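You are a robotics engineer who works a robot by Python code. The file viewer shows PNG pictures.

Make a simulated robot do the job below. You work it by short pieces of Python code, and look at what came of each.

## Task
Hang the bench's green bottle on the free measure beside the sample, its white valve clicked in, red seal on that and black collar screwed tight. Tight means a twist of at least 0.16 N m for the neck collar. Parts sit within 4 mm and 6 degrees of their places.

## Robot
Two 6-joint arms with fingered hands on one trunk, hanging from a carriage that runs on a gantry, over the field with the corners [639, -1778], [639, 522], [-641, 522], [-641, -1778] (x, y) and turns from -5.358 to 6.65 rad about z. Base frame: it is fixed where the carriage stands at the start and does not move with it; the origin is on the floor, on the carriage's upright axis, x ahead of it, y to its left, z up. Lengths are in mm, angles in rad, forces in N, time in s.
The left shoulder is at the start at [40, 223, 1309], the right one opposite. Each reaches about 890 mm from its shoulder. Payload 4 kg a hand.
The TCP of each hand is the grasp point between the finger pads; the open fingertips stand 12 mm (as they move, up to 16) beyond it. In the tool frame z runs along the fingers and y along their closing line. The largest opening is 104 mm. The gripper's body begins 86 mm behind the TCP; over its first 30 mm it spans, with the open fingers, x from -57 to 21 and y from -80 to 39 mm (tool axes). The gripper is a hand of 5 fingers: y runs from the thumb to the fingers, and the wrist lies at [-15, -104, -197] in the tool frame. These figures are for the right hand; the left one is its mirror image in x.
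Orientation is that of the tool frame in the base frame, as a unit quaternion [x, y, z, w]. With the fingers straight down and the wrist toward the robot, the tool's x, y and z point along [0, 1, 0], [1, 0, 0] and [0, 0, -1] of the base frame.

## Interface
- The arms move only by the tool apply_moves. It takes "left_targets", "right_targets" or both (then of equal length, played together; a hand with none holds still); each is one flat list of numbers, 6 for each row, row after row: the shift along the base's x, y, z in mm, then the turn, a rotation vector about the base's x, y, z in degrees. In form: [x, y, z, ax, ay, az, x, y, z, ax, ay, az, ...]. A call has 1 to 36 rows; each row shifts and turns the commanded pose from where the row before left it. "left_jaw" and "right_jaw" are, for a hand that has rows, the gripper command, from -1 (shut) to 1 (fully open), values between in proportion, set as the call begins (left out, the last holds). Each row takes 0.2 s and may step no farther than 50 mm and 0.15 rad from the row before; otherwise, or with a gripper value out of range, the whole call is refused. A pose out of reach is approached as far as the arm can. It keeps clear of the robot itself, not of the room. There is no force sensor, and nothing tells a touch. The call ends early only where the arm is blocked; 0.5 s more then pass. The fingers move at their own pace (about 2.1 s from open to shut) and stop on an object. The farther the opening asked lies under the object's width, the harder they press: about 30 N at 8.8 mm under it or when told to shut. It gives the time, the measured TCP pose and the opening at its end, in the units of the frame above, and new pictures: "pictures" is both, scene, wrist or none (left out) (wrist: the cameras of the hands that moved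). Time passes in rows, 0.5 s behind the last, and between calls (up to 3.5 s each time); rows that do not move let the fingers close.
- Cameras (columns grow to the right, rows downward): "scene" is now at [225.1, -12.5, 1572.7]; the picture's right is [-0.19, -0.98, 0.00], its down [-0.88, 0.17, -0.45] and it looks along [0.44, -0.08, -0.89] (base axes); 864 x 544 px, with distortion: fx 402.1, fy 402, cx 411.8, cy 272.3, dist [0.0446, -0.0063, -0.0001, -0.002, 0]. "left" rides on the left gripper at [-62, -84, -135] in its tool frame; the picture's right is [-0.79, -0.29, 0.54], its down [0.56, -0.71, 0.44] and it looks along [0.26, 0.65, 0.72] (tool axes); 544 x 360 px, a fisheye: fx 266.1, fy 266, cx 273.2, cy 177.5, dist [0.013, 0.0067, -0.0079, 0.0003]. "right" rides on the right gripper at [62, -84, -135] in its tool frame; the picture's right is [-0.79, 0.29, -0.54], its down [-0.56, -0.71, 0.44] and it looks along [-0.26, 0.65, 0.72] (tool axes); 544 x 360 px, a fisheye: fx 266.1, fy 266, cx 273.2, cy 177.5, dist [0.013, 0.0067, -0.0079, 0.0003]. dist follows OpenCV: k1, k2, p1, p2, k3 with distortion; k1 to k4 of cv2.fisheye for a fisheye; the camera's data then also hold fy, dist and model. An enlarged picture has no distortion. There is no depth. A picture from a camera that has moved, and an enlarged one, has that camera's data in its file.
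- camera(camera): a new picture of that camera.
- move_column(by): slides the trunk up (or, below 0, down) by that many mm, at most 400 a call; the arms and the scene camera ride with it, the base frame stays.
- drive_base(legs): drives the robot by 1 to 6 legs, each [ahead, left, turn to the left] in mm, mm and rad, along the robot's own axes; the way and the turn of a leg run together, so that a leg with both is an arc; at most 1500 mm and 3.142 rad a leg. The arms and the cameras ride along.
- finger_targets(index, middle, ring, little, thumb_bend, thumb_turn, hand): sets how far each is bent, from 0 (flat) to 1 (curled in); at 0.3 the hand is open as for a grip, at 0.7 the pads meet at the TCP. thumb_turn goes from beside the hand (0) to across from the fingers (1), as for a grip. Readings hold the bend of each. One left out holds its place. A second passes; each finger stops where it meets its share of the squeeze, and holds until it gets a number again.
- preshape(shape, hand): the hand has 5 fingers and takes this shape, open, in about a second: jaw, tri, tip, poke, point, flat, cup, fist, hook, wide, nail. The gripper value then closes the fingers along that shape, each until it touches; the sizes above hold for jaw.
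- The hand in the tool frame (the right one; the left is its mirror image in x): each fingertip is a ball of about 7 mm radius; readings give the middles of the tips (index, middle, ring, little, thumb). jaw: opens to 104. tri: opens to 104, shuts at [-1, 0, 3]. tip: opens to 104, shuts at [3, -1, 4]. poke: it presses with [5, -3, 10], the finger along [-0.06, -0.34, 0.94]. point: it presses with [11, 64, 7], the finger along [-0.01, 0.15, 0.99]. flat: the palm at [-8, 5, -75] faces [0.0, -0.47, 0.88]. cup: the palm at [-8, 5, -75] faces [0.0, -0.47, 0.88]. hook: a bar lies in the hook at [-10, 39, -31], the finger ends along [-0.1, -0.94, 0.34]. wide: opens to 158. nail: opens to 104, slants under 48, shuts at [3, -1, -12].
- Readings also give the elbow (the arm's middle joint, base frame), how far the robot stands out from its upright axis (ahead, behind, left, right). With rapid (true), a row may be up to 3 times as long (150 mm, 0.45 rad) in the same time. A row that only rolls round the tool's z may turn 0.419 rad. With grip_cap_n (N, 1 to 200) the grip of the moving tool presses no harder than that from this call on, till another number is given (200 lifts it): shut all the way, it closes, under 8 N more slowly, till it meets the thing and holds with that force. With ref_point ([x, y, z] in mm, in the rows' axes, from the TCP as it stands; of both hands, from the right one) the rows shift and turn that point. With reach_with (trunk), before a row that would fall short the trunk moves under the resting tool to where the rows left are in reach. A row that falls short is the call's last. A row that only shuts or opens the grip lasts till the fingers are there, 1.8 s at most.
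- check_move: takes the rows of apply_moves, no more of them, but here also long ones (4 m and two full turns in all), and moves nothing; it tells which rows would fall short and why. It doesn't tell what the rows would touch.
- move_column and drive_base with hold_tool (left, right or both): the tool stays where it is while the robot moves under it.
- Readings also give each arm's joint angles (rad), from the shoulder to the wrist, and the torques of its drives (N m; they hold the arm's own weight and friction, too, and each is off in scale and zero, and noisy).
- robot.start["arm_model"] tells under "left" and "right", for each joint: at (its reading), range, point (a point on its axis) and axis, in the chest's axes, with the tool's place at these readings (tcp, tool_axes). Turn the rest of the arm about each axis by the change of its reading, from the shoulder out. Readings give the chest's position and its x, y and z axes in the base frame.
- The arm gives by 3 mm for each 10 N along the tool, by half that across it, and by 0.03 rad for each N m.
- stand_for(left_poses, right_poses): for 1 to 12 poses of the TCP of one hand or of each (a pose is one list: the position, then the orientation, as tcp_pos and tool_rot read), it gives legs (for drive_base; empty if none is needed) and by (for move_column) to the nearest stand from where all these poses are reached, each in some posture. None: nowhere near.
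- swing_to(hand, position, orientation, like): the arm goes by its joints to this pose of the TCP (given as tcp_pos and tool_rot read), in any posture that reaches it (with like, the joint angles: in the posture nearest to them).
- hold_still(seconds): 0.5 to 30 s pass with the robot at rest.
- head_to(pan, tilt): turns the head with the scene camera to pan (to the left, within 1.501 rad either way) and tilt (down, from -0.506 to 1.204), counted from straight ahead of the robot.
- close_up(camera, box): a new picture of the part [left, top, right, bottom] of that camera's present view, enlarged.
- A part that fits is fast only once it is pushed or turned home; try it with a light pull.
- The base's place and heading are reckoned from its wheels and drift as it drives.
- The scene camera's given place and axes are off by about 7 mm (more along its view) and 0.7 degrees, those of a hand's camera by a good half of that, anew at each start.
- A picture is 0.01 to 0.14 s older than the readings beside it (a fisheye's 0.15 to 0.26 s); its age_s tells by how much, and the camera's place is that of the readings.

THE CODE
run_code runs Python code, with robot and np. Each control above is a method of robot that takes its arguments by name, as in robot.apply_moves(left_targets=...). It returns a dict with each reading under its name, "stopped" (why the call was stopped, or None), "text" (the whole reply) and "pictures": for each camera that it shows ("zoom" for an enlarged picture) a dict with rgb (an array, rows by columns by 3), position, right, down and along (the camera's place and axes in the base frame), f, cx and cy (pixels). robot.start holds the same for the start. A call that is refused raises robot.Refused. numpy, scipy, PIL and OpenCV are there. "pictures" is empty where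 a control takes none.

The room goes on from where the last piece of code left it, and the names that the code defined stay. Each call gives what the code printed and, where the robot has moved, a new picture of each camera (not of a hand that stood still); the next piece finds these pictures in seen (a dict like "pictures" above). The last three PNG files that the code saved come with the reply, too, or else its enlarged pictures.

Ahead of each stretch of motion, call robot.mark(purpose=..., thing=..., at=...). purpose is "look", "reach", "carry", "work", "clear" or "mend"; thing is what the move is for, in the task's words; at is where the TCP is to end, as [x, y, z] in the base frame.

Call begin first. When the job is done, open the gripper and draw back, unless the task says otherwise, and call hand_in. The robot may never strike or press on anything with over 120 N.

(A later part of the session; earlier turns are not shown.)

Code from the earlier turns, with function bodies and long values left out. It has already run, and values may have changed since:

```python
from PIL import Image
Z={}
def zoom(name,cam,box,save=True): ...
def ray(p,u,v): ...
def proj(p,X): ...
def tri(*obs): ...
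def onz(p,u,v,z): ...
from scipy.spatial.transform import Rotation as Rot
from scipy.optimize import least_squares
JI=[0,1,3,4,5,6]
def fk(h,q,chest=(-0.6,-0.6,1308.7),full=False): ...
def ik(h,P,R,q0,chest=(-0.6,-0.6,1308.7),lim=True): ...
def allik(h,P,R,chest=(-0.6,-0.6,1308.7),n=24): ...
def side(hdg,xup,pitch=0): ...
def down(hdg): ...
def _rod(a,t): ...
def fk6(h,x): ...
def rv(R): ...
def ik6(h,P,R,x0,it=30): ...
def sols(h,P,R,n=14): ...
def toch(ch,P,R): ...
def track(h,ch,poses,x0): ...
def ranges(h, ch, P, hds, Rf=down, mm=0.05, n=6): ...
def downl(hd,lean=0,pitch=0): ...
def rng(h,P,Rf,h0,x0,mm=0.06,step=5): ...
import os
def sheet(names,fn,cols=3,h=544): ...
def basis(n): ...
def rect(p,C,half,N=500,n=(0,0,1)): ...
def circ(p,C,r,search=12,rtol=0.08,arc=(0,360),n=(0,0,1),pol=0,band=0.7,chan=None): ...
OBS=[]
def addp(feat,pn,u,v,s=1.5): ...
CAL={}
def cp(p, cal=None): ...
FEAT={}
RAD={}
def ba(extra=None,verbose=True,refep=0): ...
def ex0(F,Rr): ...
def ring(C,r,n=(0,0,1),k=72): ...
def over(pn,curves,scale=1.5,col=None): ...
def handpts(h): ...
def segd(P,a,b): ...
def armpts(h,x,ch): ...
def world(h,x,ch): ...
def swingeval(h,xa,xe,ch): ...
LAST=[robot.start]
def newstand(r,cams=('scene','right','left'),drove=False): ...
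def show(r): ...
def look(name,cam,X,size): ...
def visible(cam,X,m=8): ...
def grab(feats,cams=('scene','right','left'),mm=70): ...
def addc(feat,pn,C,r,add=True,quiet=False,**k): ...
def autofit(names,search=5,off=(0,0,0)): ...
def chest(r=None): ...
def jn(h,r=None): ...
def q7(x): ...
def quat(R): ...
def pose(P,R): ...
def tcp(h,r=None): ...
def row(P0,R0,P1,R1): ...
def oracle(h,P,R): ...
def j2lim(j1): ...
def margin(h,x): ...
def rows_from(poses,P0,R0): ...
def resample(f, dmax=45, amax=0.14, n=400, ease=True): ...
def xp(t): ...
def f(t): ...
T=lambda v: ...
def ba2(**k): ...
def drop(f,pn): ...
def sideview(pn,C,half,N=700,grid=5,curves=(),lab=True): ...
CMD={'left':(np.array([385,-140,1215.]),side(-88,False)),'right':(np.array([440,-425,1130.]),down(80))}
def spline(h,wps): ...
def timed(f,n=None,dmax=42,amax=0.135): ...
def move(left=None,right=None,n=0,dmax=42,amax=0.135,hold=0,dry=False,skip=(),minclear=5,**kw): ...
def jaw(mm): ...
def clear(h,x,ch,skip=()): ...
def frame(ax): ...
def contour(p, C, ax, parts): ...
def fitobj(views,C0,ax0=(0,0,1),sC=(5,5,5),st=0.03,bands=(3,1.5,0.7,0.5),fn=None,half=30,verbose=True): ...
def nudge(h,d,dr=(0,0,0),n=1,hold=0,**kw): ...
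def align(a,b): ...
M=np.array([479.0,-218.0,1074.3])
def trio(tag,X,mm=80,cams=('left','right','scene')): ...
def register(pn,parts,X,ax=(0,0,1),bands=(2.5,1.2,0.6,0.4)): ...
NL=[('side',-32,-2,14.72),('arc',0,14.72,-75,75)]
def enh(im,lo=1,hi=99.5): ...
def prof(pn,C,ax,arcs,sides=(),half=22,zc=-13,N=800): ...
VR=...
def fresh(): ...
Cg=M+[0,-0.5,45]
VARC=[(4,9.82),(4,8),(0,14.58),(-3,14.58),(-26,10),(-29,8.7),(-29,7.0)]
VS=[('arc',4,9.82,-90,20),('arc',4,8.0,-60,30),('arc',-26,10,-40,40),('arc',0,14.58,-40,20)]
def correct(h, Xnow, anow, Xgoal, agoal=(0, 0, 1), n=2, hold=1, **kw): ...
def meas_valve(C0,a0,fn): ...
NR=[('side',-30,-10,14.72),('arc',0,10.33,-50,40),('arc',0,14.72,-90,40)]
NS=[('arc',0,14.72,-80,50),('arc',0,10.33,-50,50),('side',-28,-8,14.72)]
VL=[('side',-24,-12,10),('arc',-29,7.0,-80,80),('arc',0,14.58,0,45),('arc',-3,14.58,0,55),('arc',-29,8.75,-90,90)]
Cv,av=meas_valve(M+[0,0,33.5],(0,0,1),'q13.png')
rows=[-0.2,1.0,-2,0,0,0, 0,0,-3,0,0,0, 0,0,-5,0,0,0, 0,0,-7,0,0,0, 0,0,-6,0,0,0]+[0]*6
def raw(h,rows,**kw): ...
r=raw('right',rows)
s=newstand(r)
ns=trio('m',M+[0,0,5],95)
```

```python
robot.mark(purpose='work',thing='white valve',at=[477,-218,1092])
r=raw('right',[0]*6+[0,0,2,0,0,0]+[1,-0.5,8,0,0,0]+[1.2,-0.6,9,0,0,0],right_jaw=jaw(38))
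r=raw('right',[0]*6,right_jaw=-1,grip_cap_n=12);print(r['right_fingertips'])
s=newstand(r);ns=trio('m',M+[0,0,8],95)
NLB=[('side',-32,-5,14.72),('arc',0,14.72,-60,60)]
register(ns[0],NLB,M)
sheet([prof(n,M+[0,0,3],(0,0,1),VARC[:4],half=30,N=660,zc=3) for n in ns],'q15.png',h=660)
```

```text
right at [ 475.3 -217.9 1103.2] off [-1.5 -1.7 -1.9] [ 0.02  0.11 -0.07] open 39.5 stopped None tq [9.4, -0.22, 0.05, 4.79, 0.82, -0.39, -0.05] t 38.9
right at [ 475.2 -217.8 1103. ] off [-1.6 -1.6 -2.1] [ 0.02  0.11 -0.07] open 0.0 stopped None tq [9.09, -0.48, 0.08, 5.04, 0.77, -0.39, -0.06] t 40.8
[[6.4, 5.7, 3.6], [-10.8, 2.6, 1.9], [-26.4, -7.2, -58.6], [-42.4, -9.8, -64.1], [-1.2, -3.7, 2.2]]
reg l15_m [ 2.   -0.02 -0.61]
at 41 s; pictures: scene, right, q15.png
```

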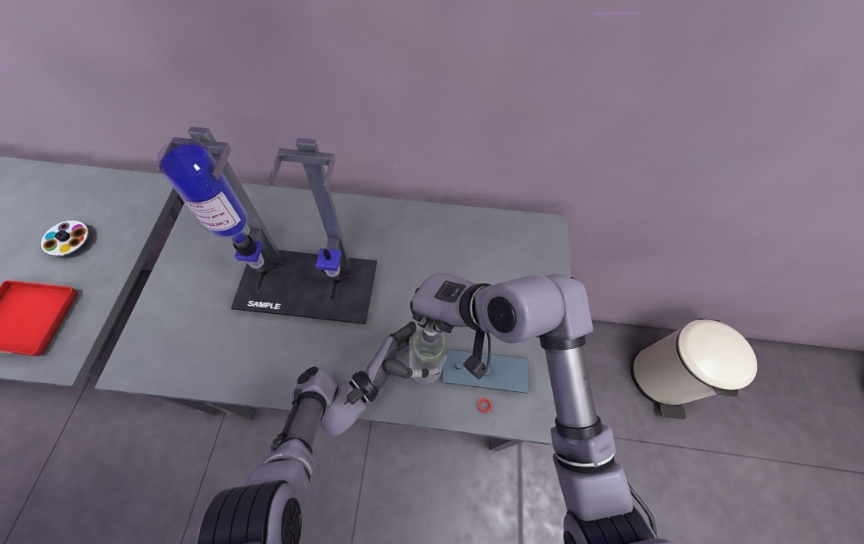

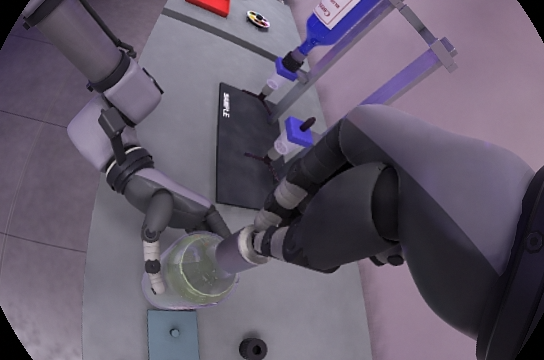

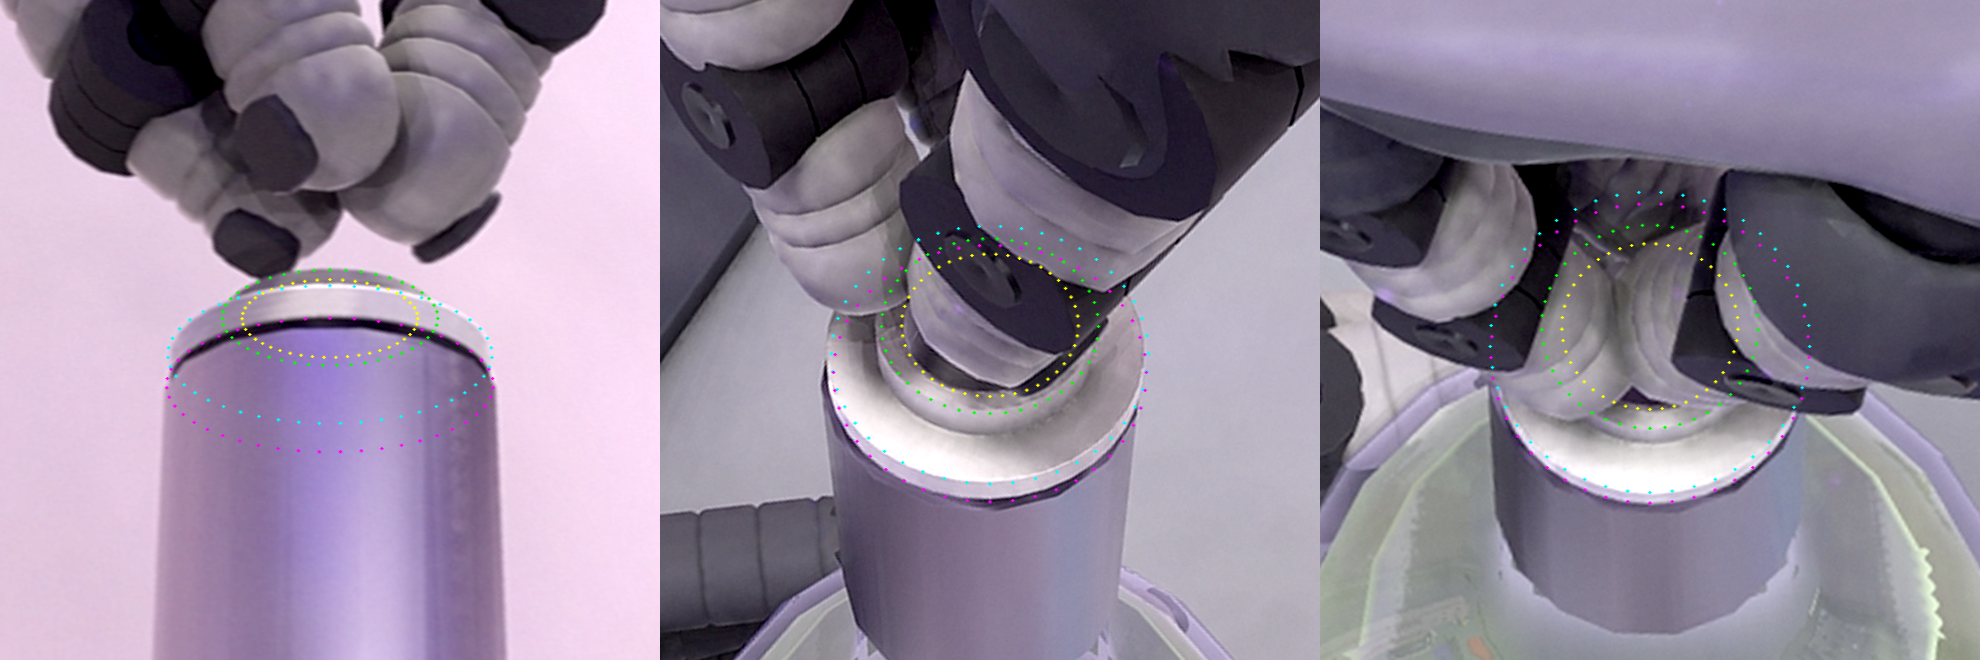

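```python
def force(h,r,r0):
    x=jn(h,r);p,R,PP,A=fk6(h,x);J=np.cross(A,p-PP)/1000;dt=np.array(r[h+'_joint torques'])[JI]-np.array(r0[h+'_joint torques'])[JI]
    w=np.array([1,1,1,2,2,2.]);F=np.linalg.lstsq(np.vstack([J*w[:,None],0.02*np.eye(3)]),np.r_[dt*w,0,0,0],rcond=None)[0]
    return (_rod((0,0,1),chest(r)[3])@F).round(1)   # force that the hand exerts
def gap(tag,fn,zc=0,half=20):
    s=newstand(LAST[0],cams=('left',));n='l%d_%s'%(s,tag);look(n,'left',M+[0,0,zc],90);CAL[('left',s)]=CAL[('left',14)]
    im=enh(sideview(n,M+[0,0,zc],half,N=800)[0]);Image.fromarray(im).save(fn);return im
r0=LAST[0];g0=gap('v','gap0.png')
r=raw('right',[0.6,0,-5,0,0,0, 0,0,-5,0,0,0, 0,0,-4,0,0,0, 0,0,-3,0,0,0]+[0]*6);print(force('right',r,r0),r['right_fingertips'],r['left_tcp_pos'])
g1=gap('v','gap1.png');sheet([g0,g1],'gap.png',h=800)
```

```text
right at [ 476.1 -214.6 1092.8] off [-1.3  1.6  4.7] [0.27 0.17 0.04] open 0.0 stopped None tq [5.71, 1.38, 0.07, 1.41, -0.6, 0.02, -0.21] t 42.3
[  1.9  -0.1 -10. ] [[6.1, 6.8, 4.0], [-10.8, 2.6, 1.9], [-26.9, -6.3, -61.4], [-43.1, -8.2, -66.9], [1.1, -2.6, 1.4]] [479.3, -226.6, 943.3]
at 42 s; pictures: scene, right, gap0.png, gap1.png, gap.png
```

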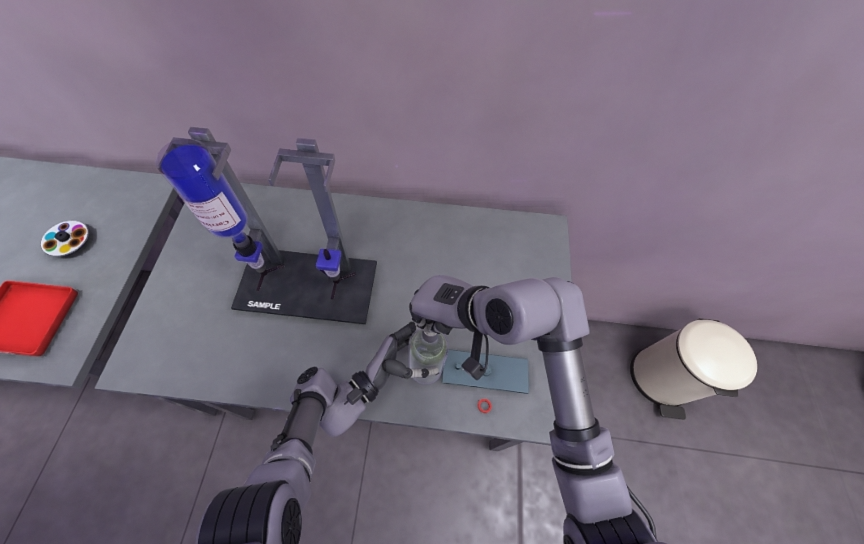

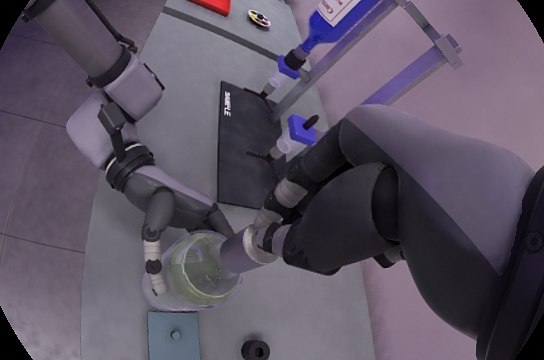

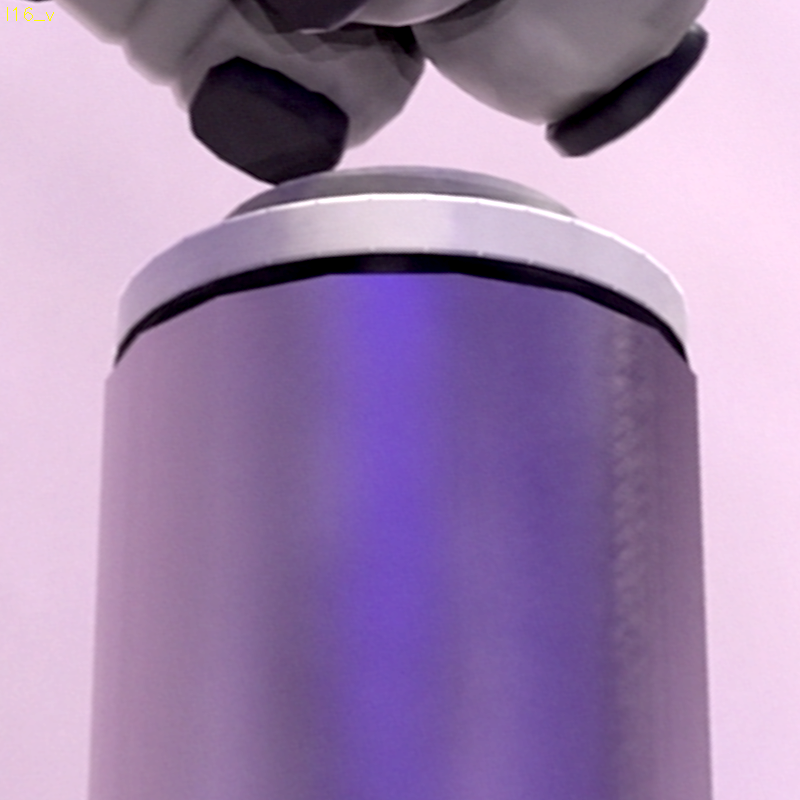

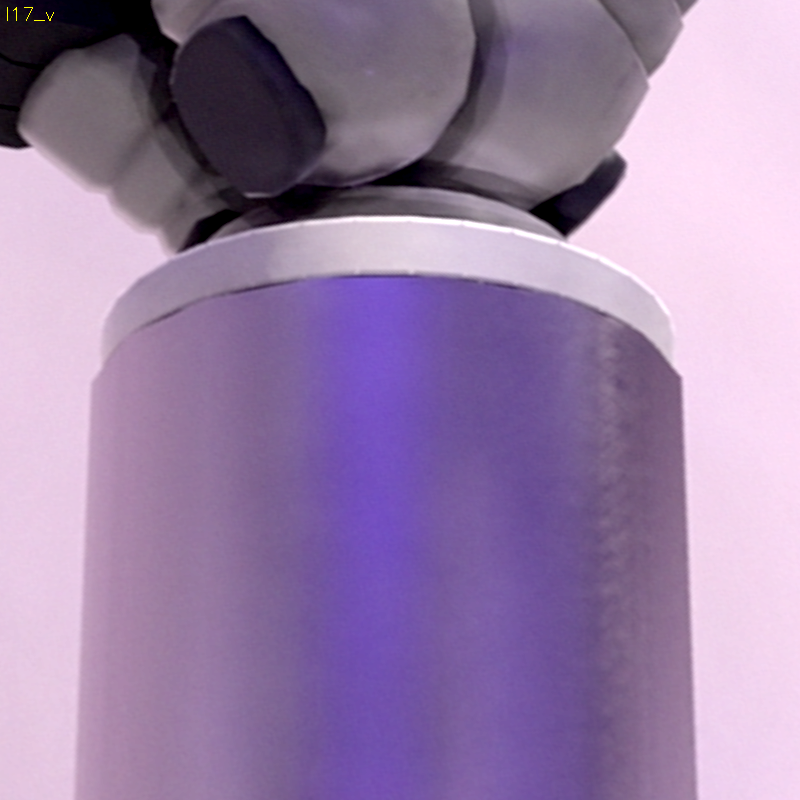

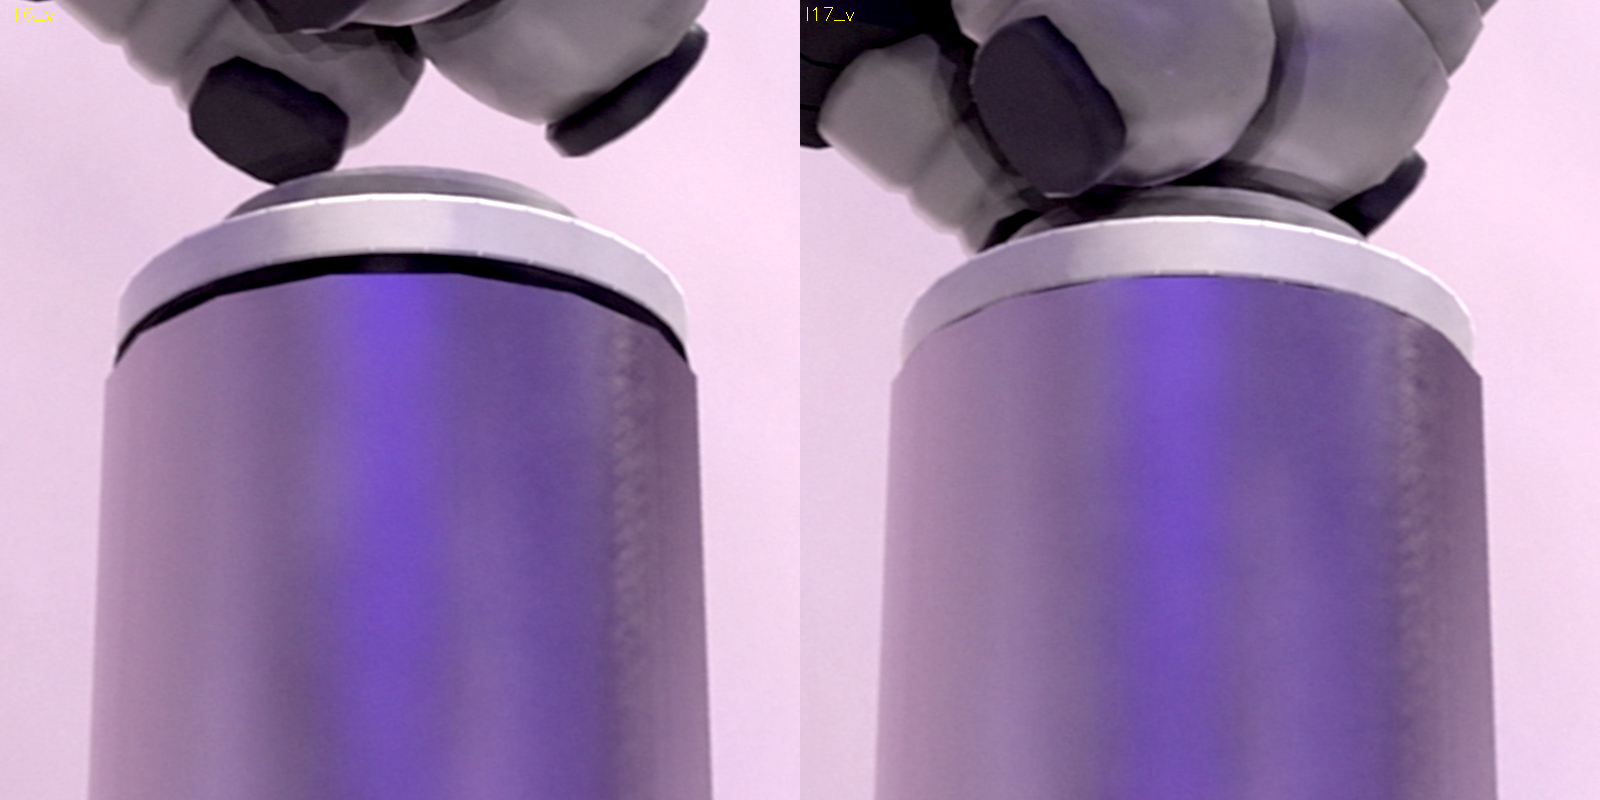

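```python
r=raw('right',[0,-0.5,-2.5,0,0,0, 0,-0.5,-2.5,0,0,0]+[0]*6);print(force('right',r,r0),r['right_fingertips'])
r=raw('right',[0,0.5,6,0,0,0, 0,0.5,8,0,0,0])
dz=1080.5-CMD['right'][0][2];print(dz)
r=raw('right',[0]*6*3+[0,0,dz*0.4,0,0,0]+[0,0,dz*0.4,0,0,0]+[0,0,dz*0.2,0,0,0]+[0]*6,right_jaw=jaw(42));print(r['right_fingertips'])
s=newstand(r);ns=trio('m',M+[0,0,3],95);register(ns[0],[('side',-32,-12,14.72),('arc',0,14.72,0,50)],M)
sheet([prof(n,M+[0,0,3],(0,0,1),VARC[:1],half=36,N=660,zc=0) for n in ns],'q18.png',h=660)
```

```text
right at [ 478.6 -215.9 1093.8] off [ 1.2  1.3 10.7] [0.46 0.   0.16] open 0.0 stopped None tq [2.91, 3.29, 0.09, -1.25, -1.61, 0.28, -0.33] t 43.4
[  3.2  -1.  -17.3] [[6.0, 6.6, 5.4], [-9.8, 2.0, 3.1], [-26.8, -3.6, -64.8], [-43.3, -6.7, -69.6], [1.7, -1.3, 2.1]]
right at [ 478.5 -216.6 1096. ] off [ 1.1 -0.4 -1.1] [0.02 0.11 0.04] open 0.0 stopped None tq [9.22, -0.65, 0.1, 5.18, 0.78, -0.43, -0.05] t 44.3
-16.639146697288652
right at [ 475.7 -218.5 1079.9] off [-1.7 -2.3 -0.6] [0.02 0.11 0.04] open 42.3 stopped None tq [8.47, -0.28, 0.02, 5.29, 0.79, -0.38, -0.06] t 47.2
[[7.8, 28.8, 4.1], [-9.8, 28.1, 4.2], [-26.0, -6.8, -55.9], [-42.2, -10.0, -62.2], [-0.2, -28.9, 2.9]]
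reg l18_m [ 2.19 -0.73  0.1 ]
at 47 s; pictures: scene, right, q18.png
```

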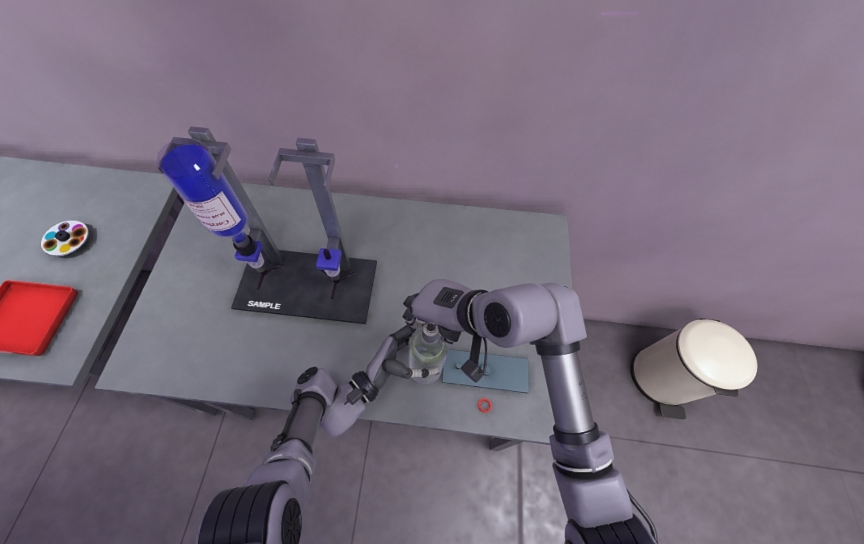

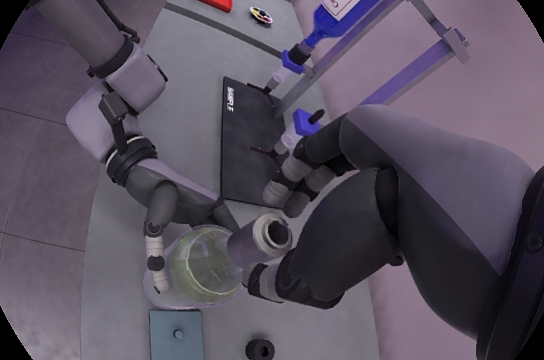

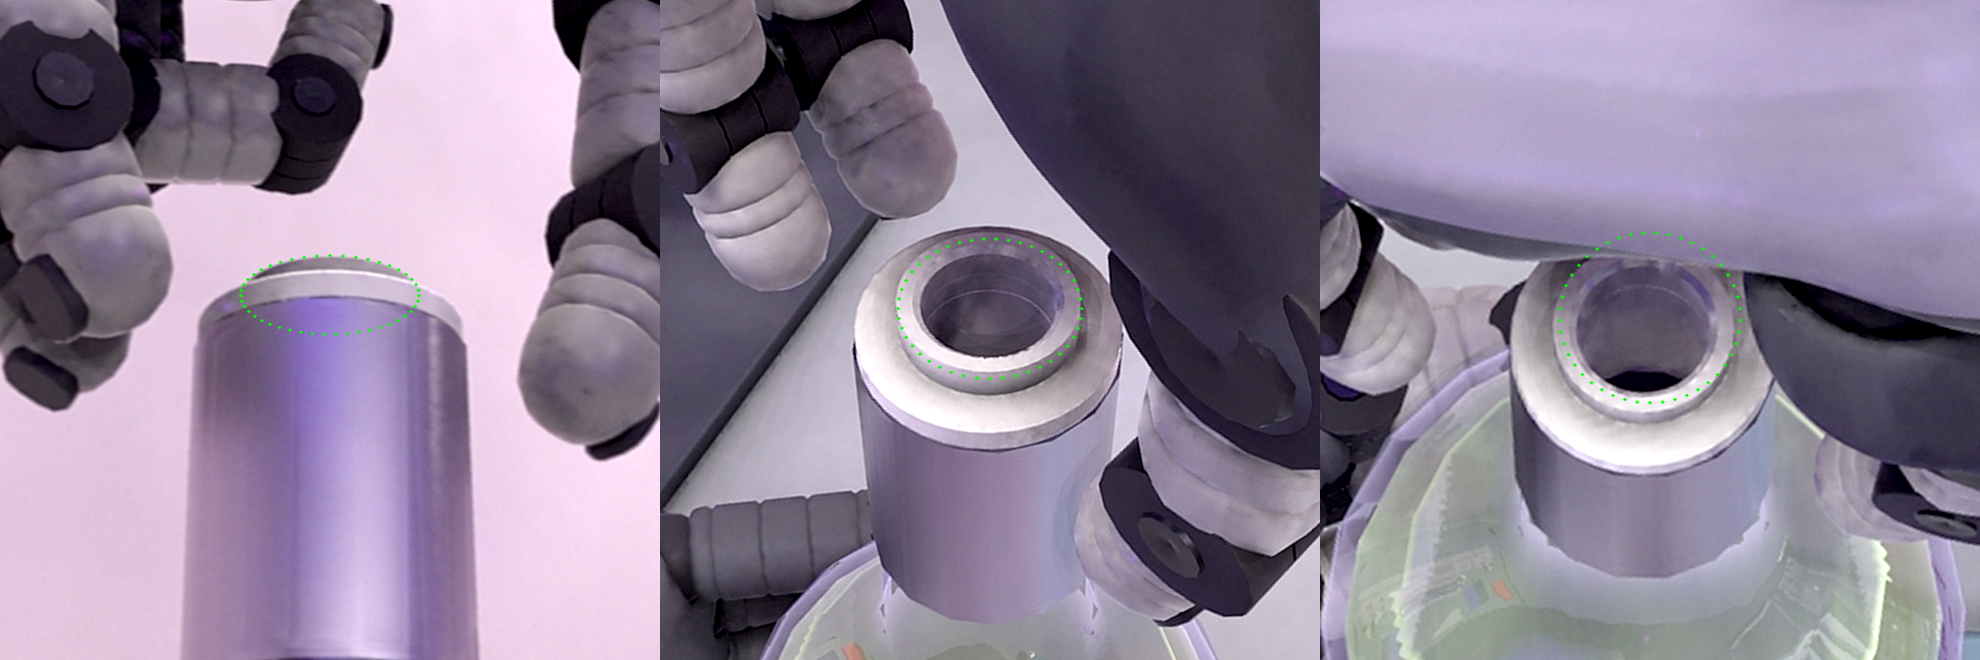

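```python
r=raw('right',[0.6,1.4,3,0,0,0]+[0]*6*2,right_jaw=-1,grip_cap_n=4)
if r['right_opening']>30: r=raw('right',[0]*6)
print(r['right_fingertips']);r0=r;ga=gap('v','gap0.png',half=28)
r=raw('right',[0,0,2,0,0,0, 0,0,2,0,0,0]+[0]*6);print(force('right',r,r0),r['right_fingertips']);gb=gap('v','gap1.png',half=28)
os.remove('gap0.png');os.remove('gap1.png');sheet([ga,gb],'gap2.png',h=700)
```

```text
right at [ 478.2 -216.2 1083.1] off [ 0.2 -1.4 -0.4] [ 0.04  0.22 -0.07] open 23.1 stopped None tq [9.08, -0.84, 0.07, 5.0, 0.68, -0.22, -0.05] t 48.3
[[7.6, 17.3, 4.2], [-10.4, 17.4, 4.0], [-26.0, -6.8, -55.9], [-42.2, -10.0, -62.2], [0.5, -22.3, 3.3]]
right at [ 479.1 -215.1 1087.5] off [ 1.1 -0.3  0. ] [ 0.13  0.08 -0.07] open 18.7 stopped None tq [8.89, -0.3, 0.06, 4.8, 0.65, -0.22, -0.01] t 49.4
[ 0.1 -0.7 -0.2] [[6.6, 13.9, 3.3], [-9.8, 15.3, 5.1], [-27.4, -6.6, -61.4], [-42.3, -8.6, -67.1], [0.5, -17.1, 3.1]]
at 49 s; pictures: scene, right, gap2.png
```

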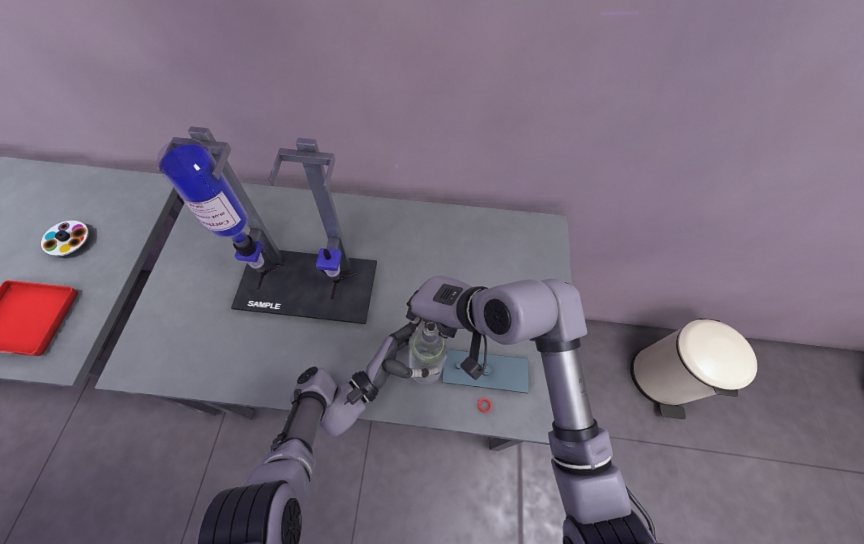

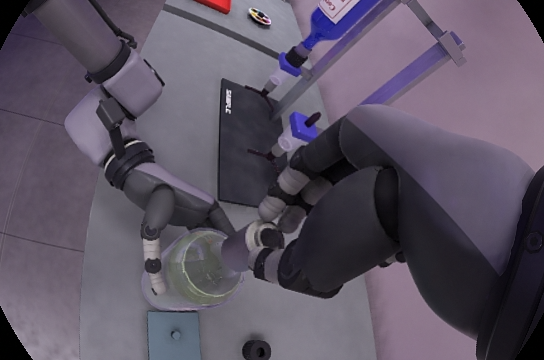

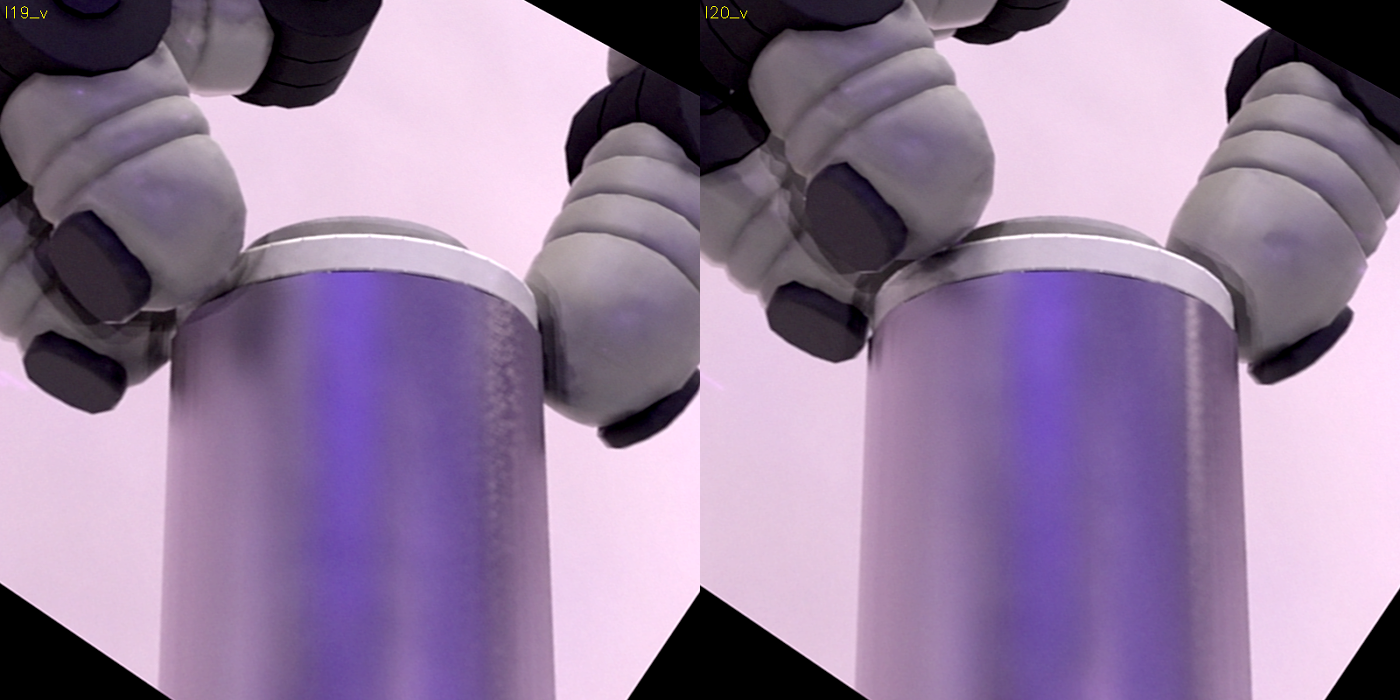

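```python
SE=FEAT['seal_o'].copy();Rs=down(52);P0=CMD['right'][0]
robot.mark(purpose='reach',thing='red seal',at=(SE+[0,0,3]).round().tolist())
W=[(P0+[-2,-4,16],down(64)),(P0+[-25,-65,14],down(62)),(np.array([418,-345,1020.]),down(56)),(SE+[0,0,75],Rs)]
r=move(right=W,n=14,skip=('neck',),right_jaw=jaw(48),grip_cap_n=5)
r=robot.preshape(shape='nail',hand='right');LAST[0]=r;print(r['right_fingertips'],r['right_opening'])
s=newstand(r);N=grab(['seal_o','collar'],cams=('right','left','scene'),mm=60);print(N)
look('s%d_top'%s,'scene',M,90);look('l%d_top'%s,'left',M,100);sheet(N+['s%d_top'%s,'l%d_top'%s],'g21.png',cols=4,h=400)
```

```text
right rows 14 margin 0.21 err 0.0 ('body', 40) end [-0.29  0.3   1.56 -2.34  0.78  2.27]
right at [ 407.7 -358.2  879. ] off [-0.8  0.8  1.2] [-0.03  0.25  0.3 ] open 47.1 q [-0.293  0.293  1.56  -2.339  0.78   2.262]
stopped None chest [14.3, -268.7, 1490.1] t 52.7
[[11.1, 57.3, 3.6], [-10.2, -3.9, -46.0], [-26.1, -6.7, -56.3], [-42.1, -10.2, -62.0], [-0.1, -58.6, 1.9]] 92.3
['r21_seal_o', 'r21_collar', 'l21_collar', 's21_seal_o', 's21_collar']
at 54 s; pictures: scene, right, g21.png
```

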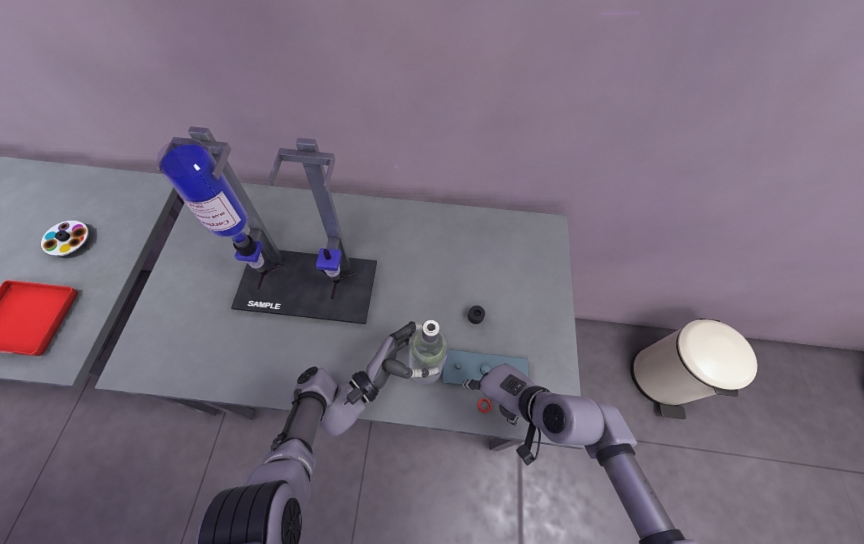

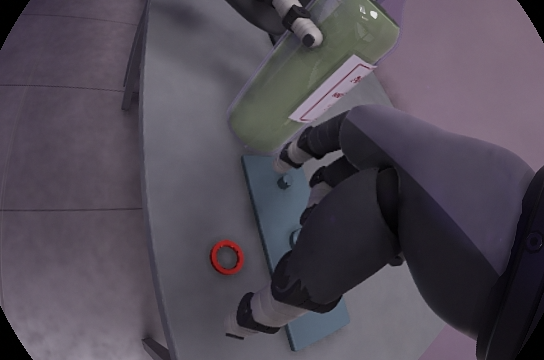

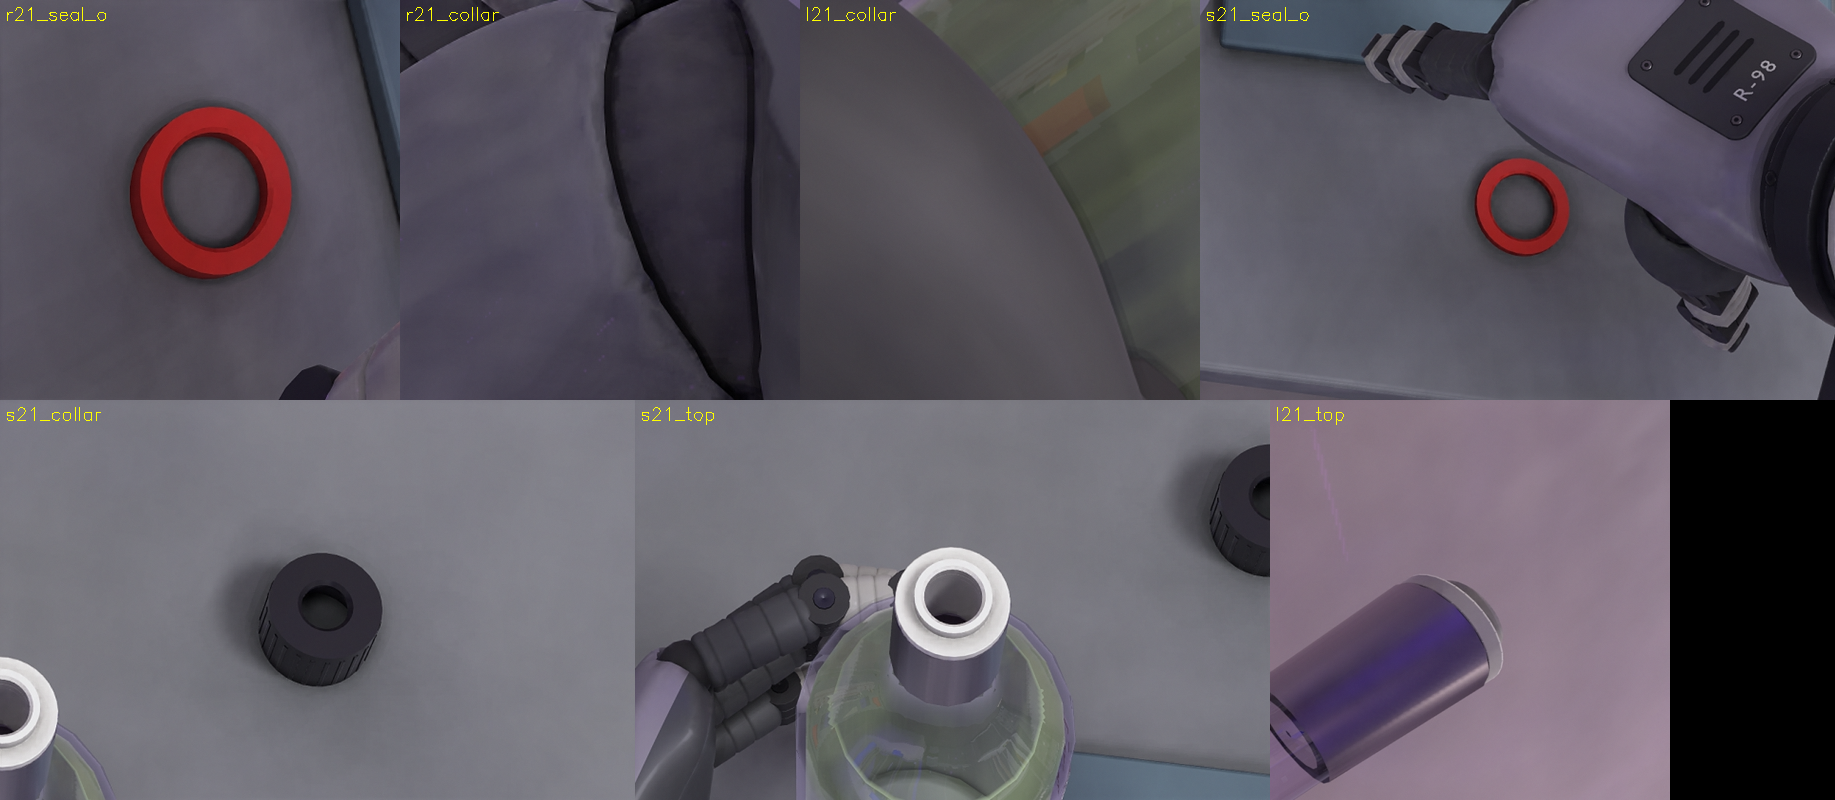

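```python
def ba(extra=None,verbose=True,refep=0,only=None):
    cnt={}
    for f,pn,*_ in OBS: cnt[f]=cnt.get(f,0)+1
    obs=[o for o in OBS if cnt[o[0]]>1]
    keys=[];x0=[];sig=[]
    for c,(a,b) in dict(scene=(6,0.009),right=(3.5,0.005),left=(3.5,0.005)).items():
        keys.append((c,6));x0+=list(CAL.get(c,np.zeros(6)));sig+=[a*.75,a*.75,a*1.1,b,b,b]
    for k in sorted({(Z[o[1]]['cam'],Z[o[1]]['stand']) for o in obs}):
        keys.append((k,6));x0+=[0]*6;sig+=([0.5]*3+[0.001]*3 if k[0]=='scene' else [1.6 if k in LAG else 0.6]*3+[0.003 if k in LAG else 0.002]*3)
    nc=len(x0);fs=sorted({o[0] for o in obs});rs=sorted({o[0] for o in obs if o[3] is not None})
    for f in fs: x0+=list(FEAT[f] if f in FEAT else tri(*[(Z[o[1]],*o[2]) for o in obs if o[0]==f])[0])
    for f in rs: x0.append(RAD.get(f,15))
    sig=np.array(sig)
    def unpack(x):
        cal={};i=0
        for k,n in keys: cal[k]=x[i:i+n];i+=n
        return cal,{f:x[nc+3*j:nc+3*j+3] for j,f in enumerate(fs)},{f:x[nc+3*len(fs)+j] for j,f in enumerate(rs)}
    loc=[]
    for f,pn,uv,ang,s in obs:
        p=Z[pn];d=ray(p,*uv)[1];Rc=np.stack([p['right'],p['down'],p['along']],1);dl=Rc.T@d;dl/=np.linalg.norm(dl);e1,e2,_=basis(dl)
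        loc.append((e1,e2,np.hypot(s*dl[2]**1.5/p['f'],0.00015)))
    def res(x):
        cal,F,Rr=unpack(x);out=[x[:nc]/sig];cache={}
        for (f,pn,uv,ang,s),(e1,e2,sa) in zip(obs,loc):
            p=Z[pn];k=(p['cam'],p['stand'])
            if k not in cache:
                q=cp({a:p[a] for a in('right','down','along','position','cam','stand')},cal);cache[k]=(q['position'],np.stack([q['right'],q['down'],q['along']]))
            o,Rt=cache[k];v=Rt@(F[f]-o);d=np.linalg.norm(v);r=[v@e1/d/sa,v@e2/d/sa]
            if ang is not None: r.append((Rr[f]-ang*d)/0.08)
            out.append(r)
        if extra: out.append(extra(F,Rr))
        return np.concatenate(out)
    s=least_squares(res,np.array(x0,float),loss='soft_l1',f_scale=2.0,x_scale='jac',max_nfev=25)
    cal,F,Rr=unpack(s.x);CAL.update(cal);FEAT.update(F);RAD.update(Rr)
    for k in [k for k in CAL if k[0]=='ep']: del CAL[k]
    sd=np.sqrt(np.diag(np.linalg.pinv(s.jac.T@s.jac)));print('cost',round(s.cost,1),'n',len(s.fun)-len(s.x))
    for c in ('scene','right','left'): print(c,cal[c].round(4))
    for j,f in enumerate(fs):
        if only is None or f in only: print(f,F[f].round(2),'+-',sd[nc+3*j:nc+3*j+3].round(1),round(Rr[f],2) if f in Rr else '')
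LAG={('left',4),('left',6),('right',5),('right',6),('left',1),('right',1),('left',2),('right',2),('left',3),('right',3)}
V=autofit(['r21_seal_o','s21_seal_o','s21_collar'],search=4);ba(ex0,only=('seal_o','collar','mouth_o','spike','flange','forktip'))
SE=FEAT['seal_o'].copy();ZB=SE[2]-4
r=move(right=[(SE+[0,0,26]-Rs@np.array([3,0,0]),Rs)],n=6,hold=1,skip=('bench',),right_jaw=jaw(40));print(r['right_fingertips'])
s=newstand(r);n='r%d_seal_o'%s;look(n,'right',SE+[0,0,10],140);o=addc('seal_o',n,SE,14.83,search=4,rtol=0.02,chan=(1,-.5,0),pol=1)
Pt,Rt=tcp('right');tips=np.array(r['right_fingertips'])[[0,4]]@Rt.T+Pt;print(tips-SE)
sheet([sideview(n,SE+[0,0,10],45,curves=[t[None] for t in tips])[0],o['vis']],'g22.png',h=700)
```

```text
seal_o r21_seal_o [ 409.15 -359.22  802.78] r 14.91 rms 0.02 n 120
seal_o s21_seal_o [ 408.27 -359.12  802.78] r 14.82 rms 0.03 n 120
collar s21_collar [ 621.38 -329.77  825.29] r 19.79 rms 0.04 n 54
cost 27.0 n 235
scene [-2.117 -1.228  0.572  0.015  0.007  0.003]
right [-2.688  0.42   3.934  0.003  0.002 -0.004]
left [ 2.183 -0.817 -3.065 -0.     0.001  0.001]
collar [ 621.23 -330.04  826.03] +- [1.2 1.  1.4] 19.79
flange [ 461.36 -338.43  835.62] +- [1.1 0.9 1.4] 14.57
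forktip [ 636.5   -23.21 1244.5 ] +- [1.2 0.9 1.3] 
mouth_o [ 478.82 -218.22 1074.43] +- [0.9 0.7 1.1] 14.73
seal_o [ 408.22 -359.32  803.67] +- [1.1 0.9 1.4] 14.81
spike [ 648.5    21.66 1012.68] +- [1.1 1.  1.3] 
right rows 6 margin 0.46 err 0.0 ('body', 43) end [-0.24  0.24  1.34 -2.24  0.67  2.07]
right at [ 411.5 -359.8  828.7] off [ 0.9  1.4 -1. ] [ 0.07  0.22 -0.28] open 38.9 q [-0.244  0.243  1.337 -2.239  0.665  2.066]
stopped None chest [14.3, -268.7, 1490.1] t 55.7
[[8.4, 24.9, -12.0], [-9.9, -4.3, -47.2], [-26.1, -6.7, -56.3], [-42.1, -10.2, -62.0], [1.2, -25.9, -13.6]]
seal_o r22_seal_o [ 409.08 -358.91  803.67] r 14.90 rms 0.03 n 106
[[ 12.163  24.256  37.025]
 [-13.652 -20.083  38.664]]
at 56 s; pictures: scene, right, g22.png
```

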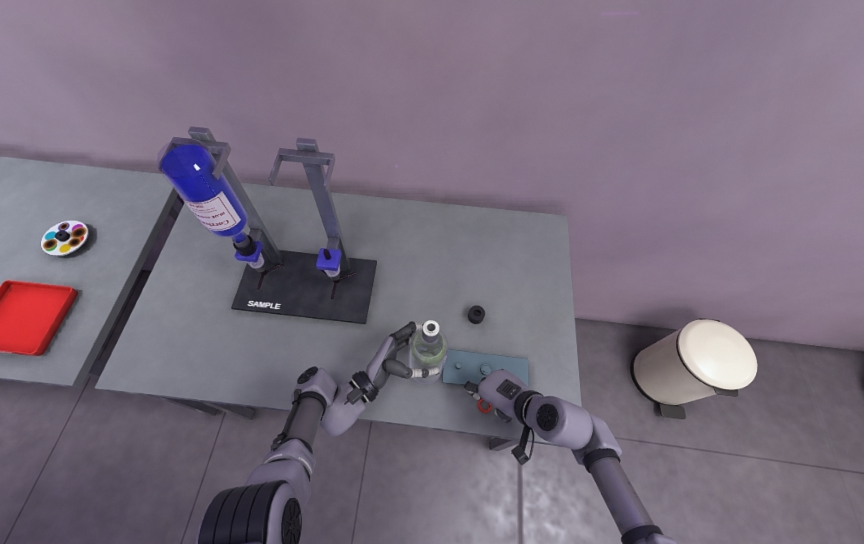

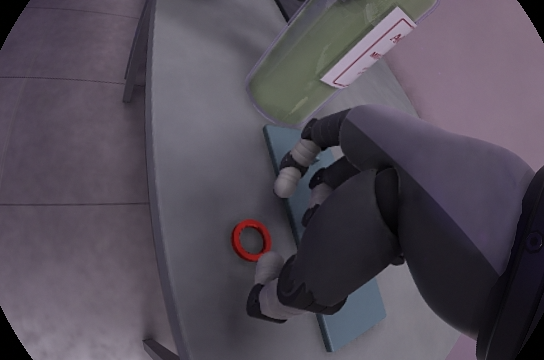

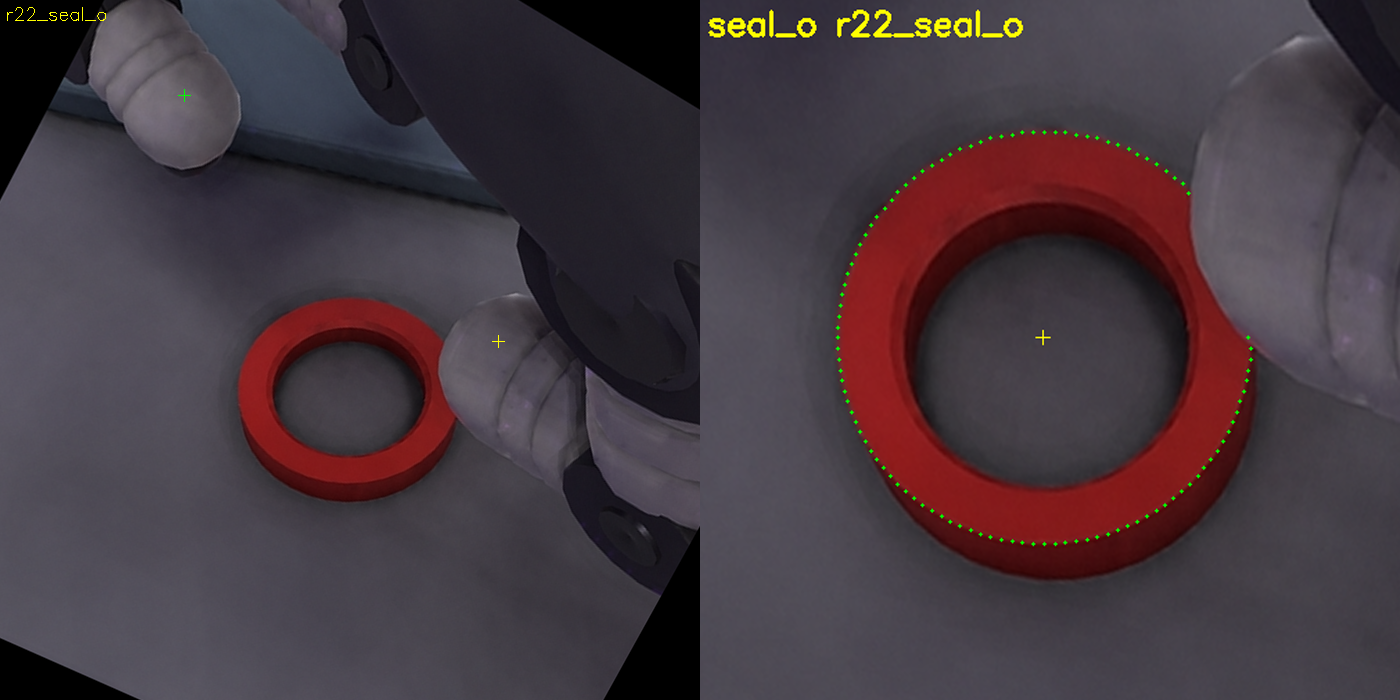

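```python
r0=LAST[0]
r=raw('right',[0.6,-1.1,-12,0,0,0, 0.6,-1.1,-12,0,0,0, 0,0,-6,0,0,0, 0,0,-3,0,0,0]+[0]*6);print(force('right',r,r0),r['right_fingertips'])
s=newstand(r);n='r%d_seal_o'%s;look(n,'right',SE+[0,0,5],150);n2='s%d_seal_o'%s;look(n2,'scene',SE,90)
o=addc('seal_o',n,SE,14.83,search=4,rtol=0.02,chan=(1,-.5,0),pol=1,add=False)
Pt,Rt=tcp('right');tips=np.array(r['right_fingertips'])[[0,4]]@Rt.T+Pt;print(tips-SE)
sheet([enh(sideview(k,SE+[0,0,3],42,curves=[t[None] for t in tips])[0]) for k in (n,n2)],'g23.png',h=700)
```

```text
right at [ 411.5 -363.8  796.4] off [-0.3 -0.4 -0.3] [-0.03  0.25 -0.28] open 38.8 stopped None tq [3.81, 3.19, 0.12, 4.46, 0.59, -0.06, -0.05] t 57.2
[ 0.6  1.3 -2.1] [[8.2, 26.3, -12.3], [-9.9, -4.3, -47.2], [-26.1, -6.7, -56.3], [-42.1, -10.2, -62.0], [-0.4, -28.0, -12.8]]
seal_o r23_seal_o [ 409.54 -359.05  803.67] r 14.96 rms 0.04 n 120
[[ 13.196  21.254   4.967]
 [-13.692 -26.697   5.614]]
at 57 s; pictures: scene, right, g23.png
```

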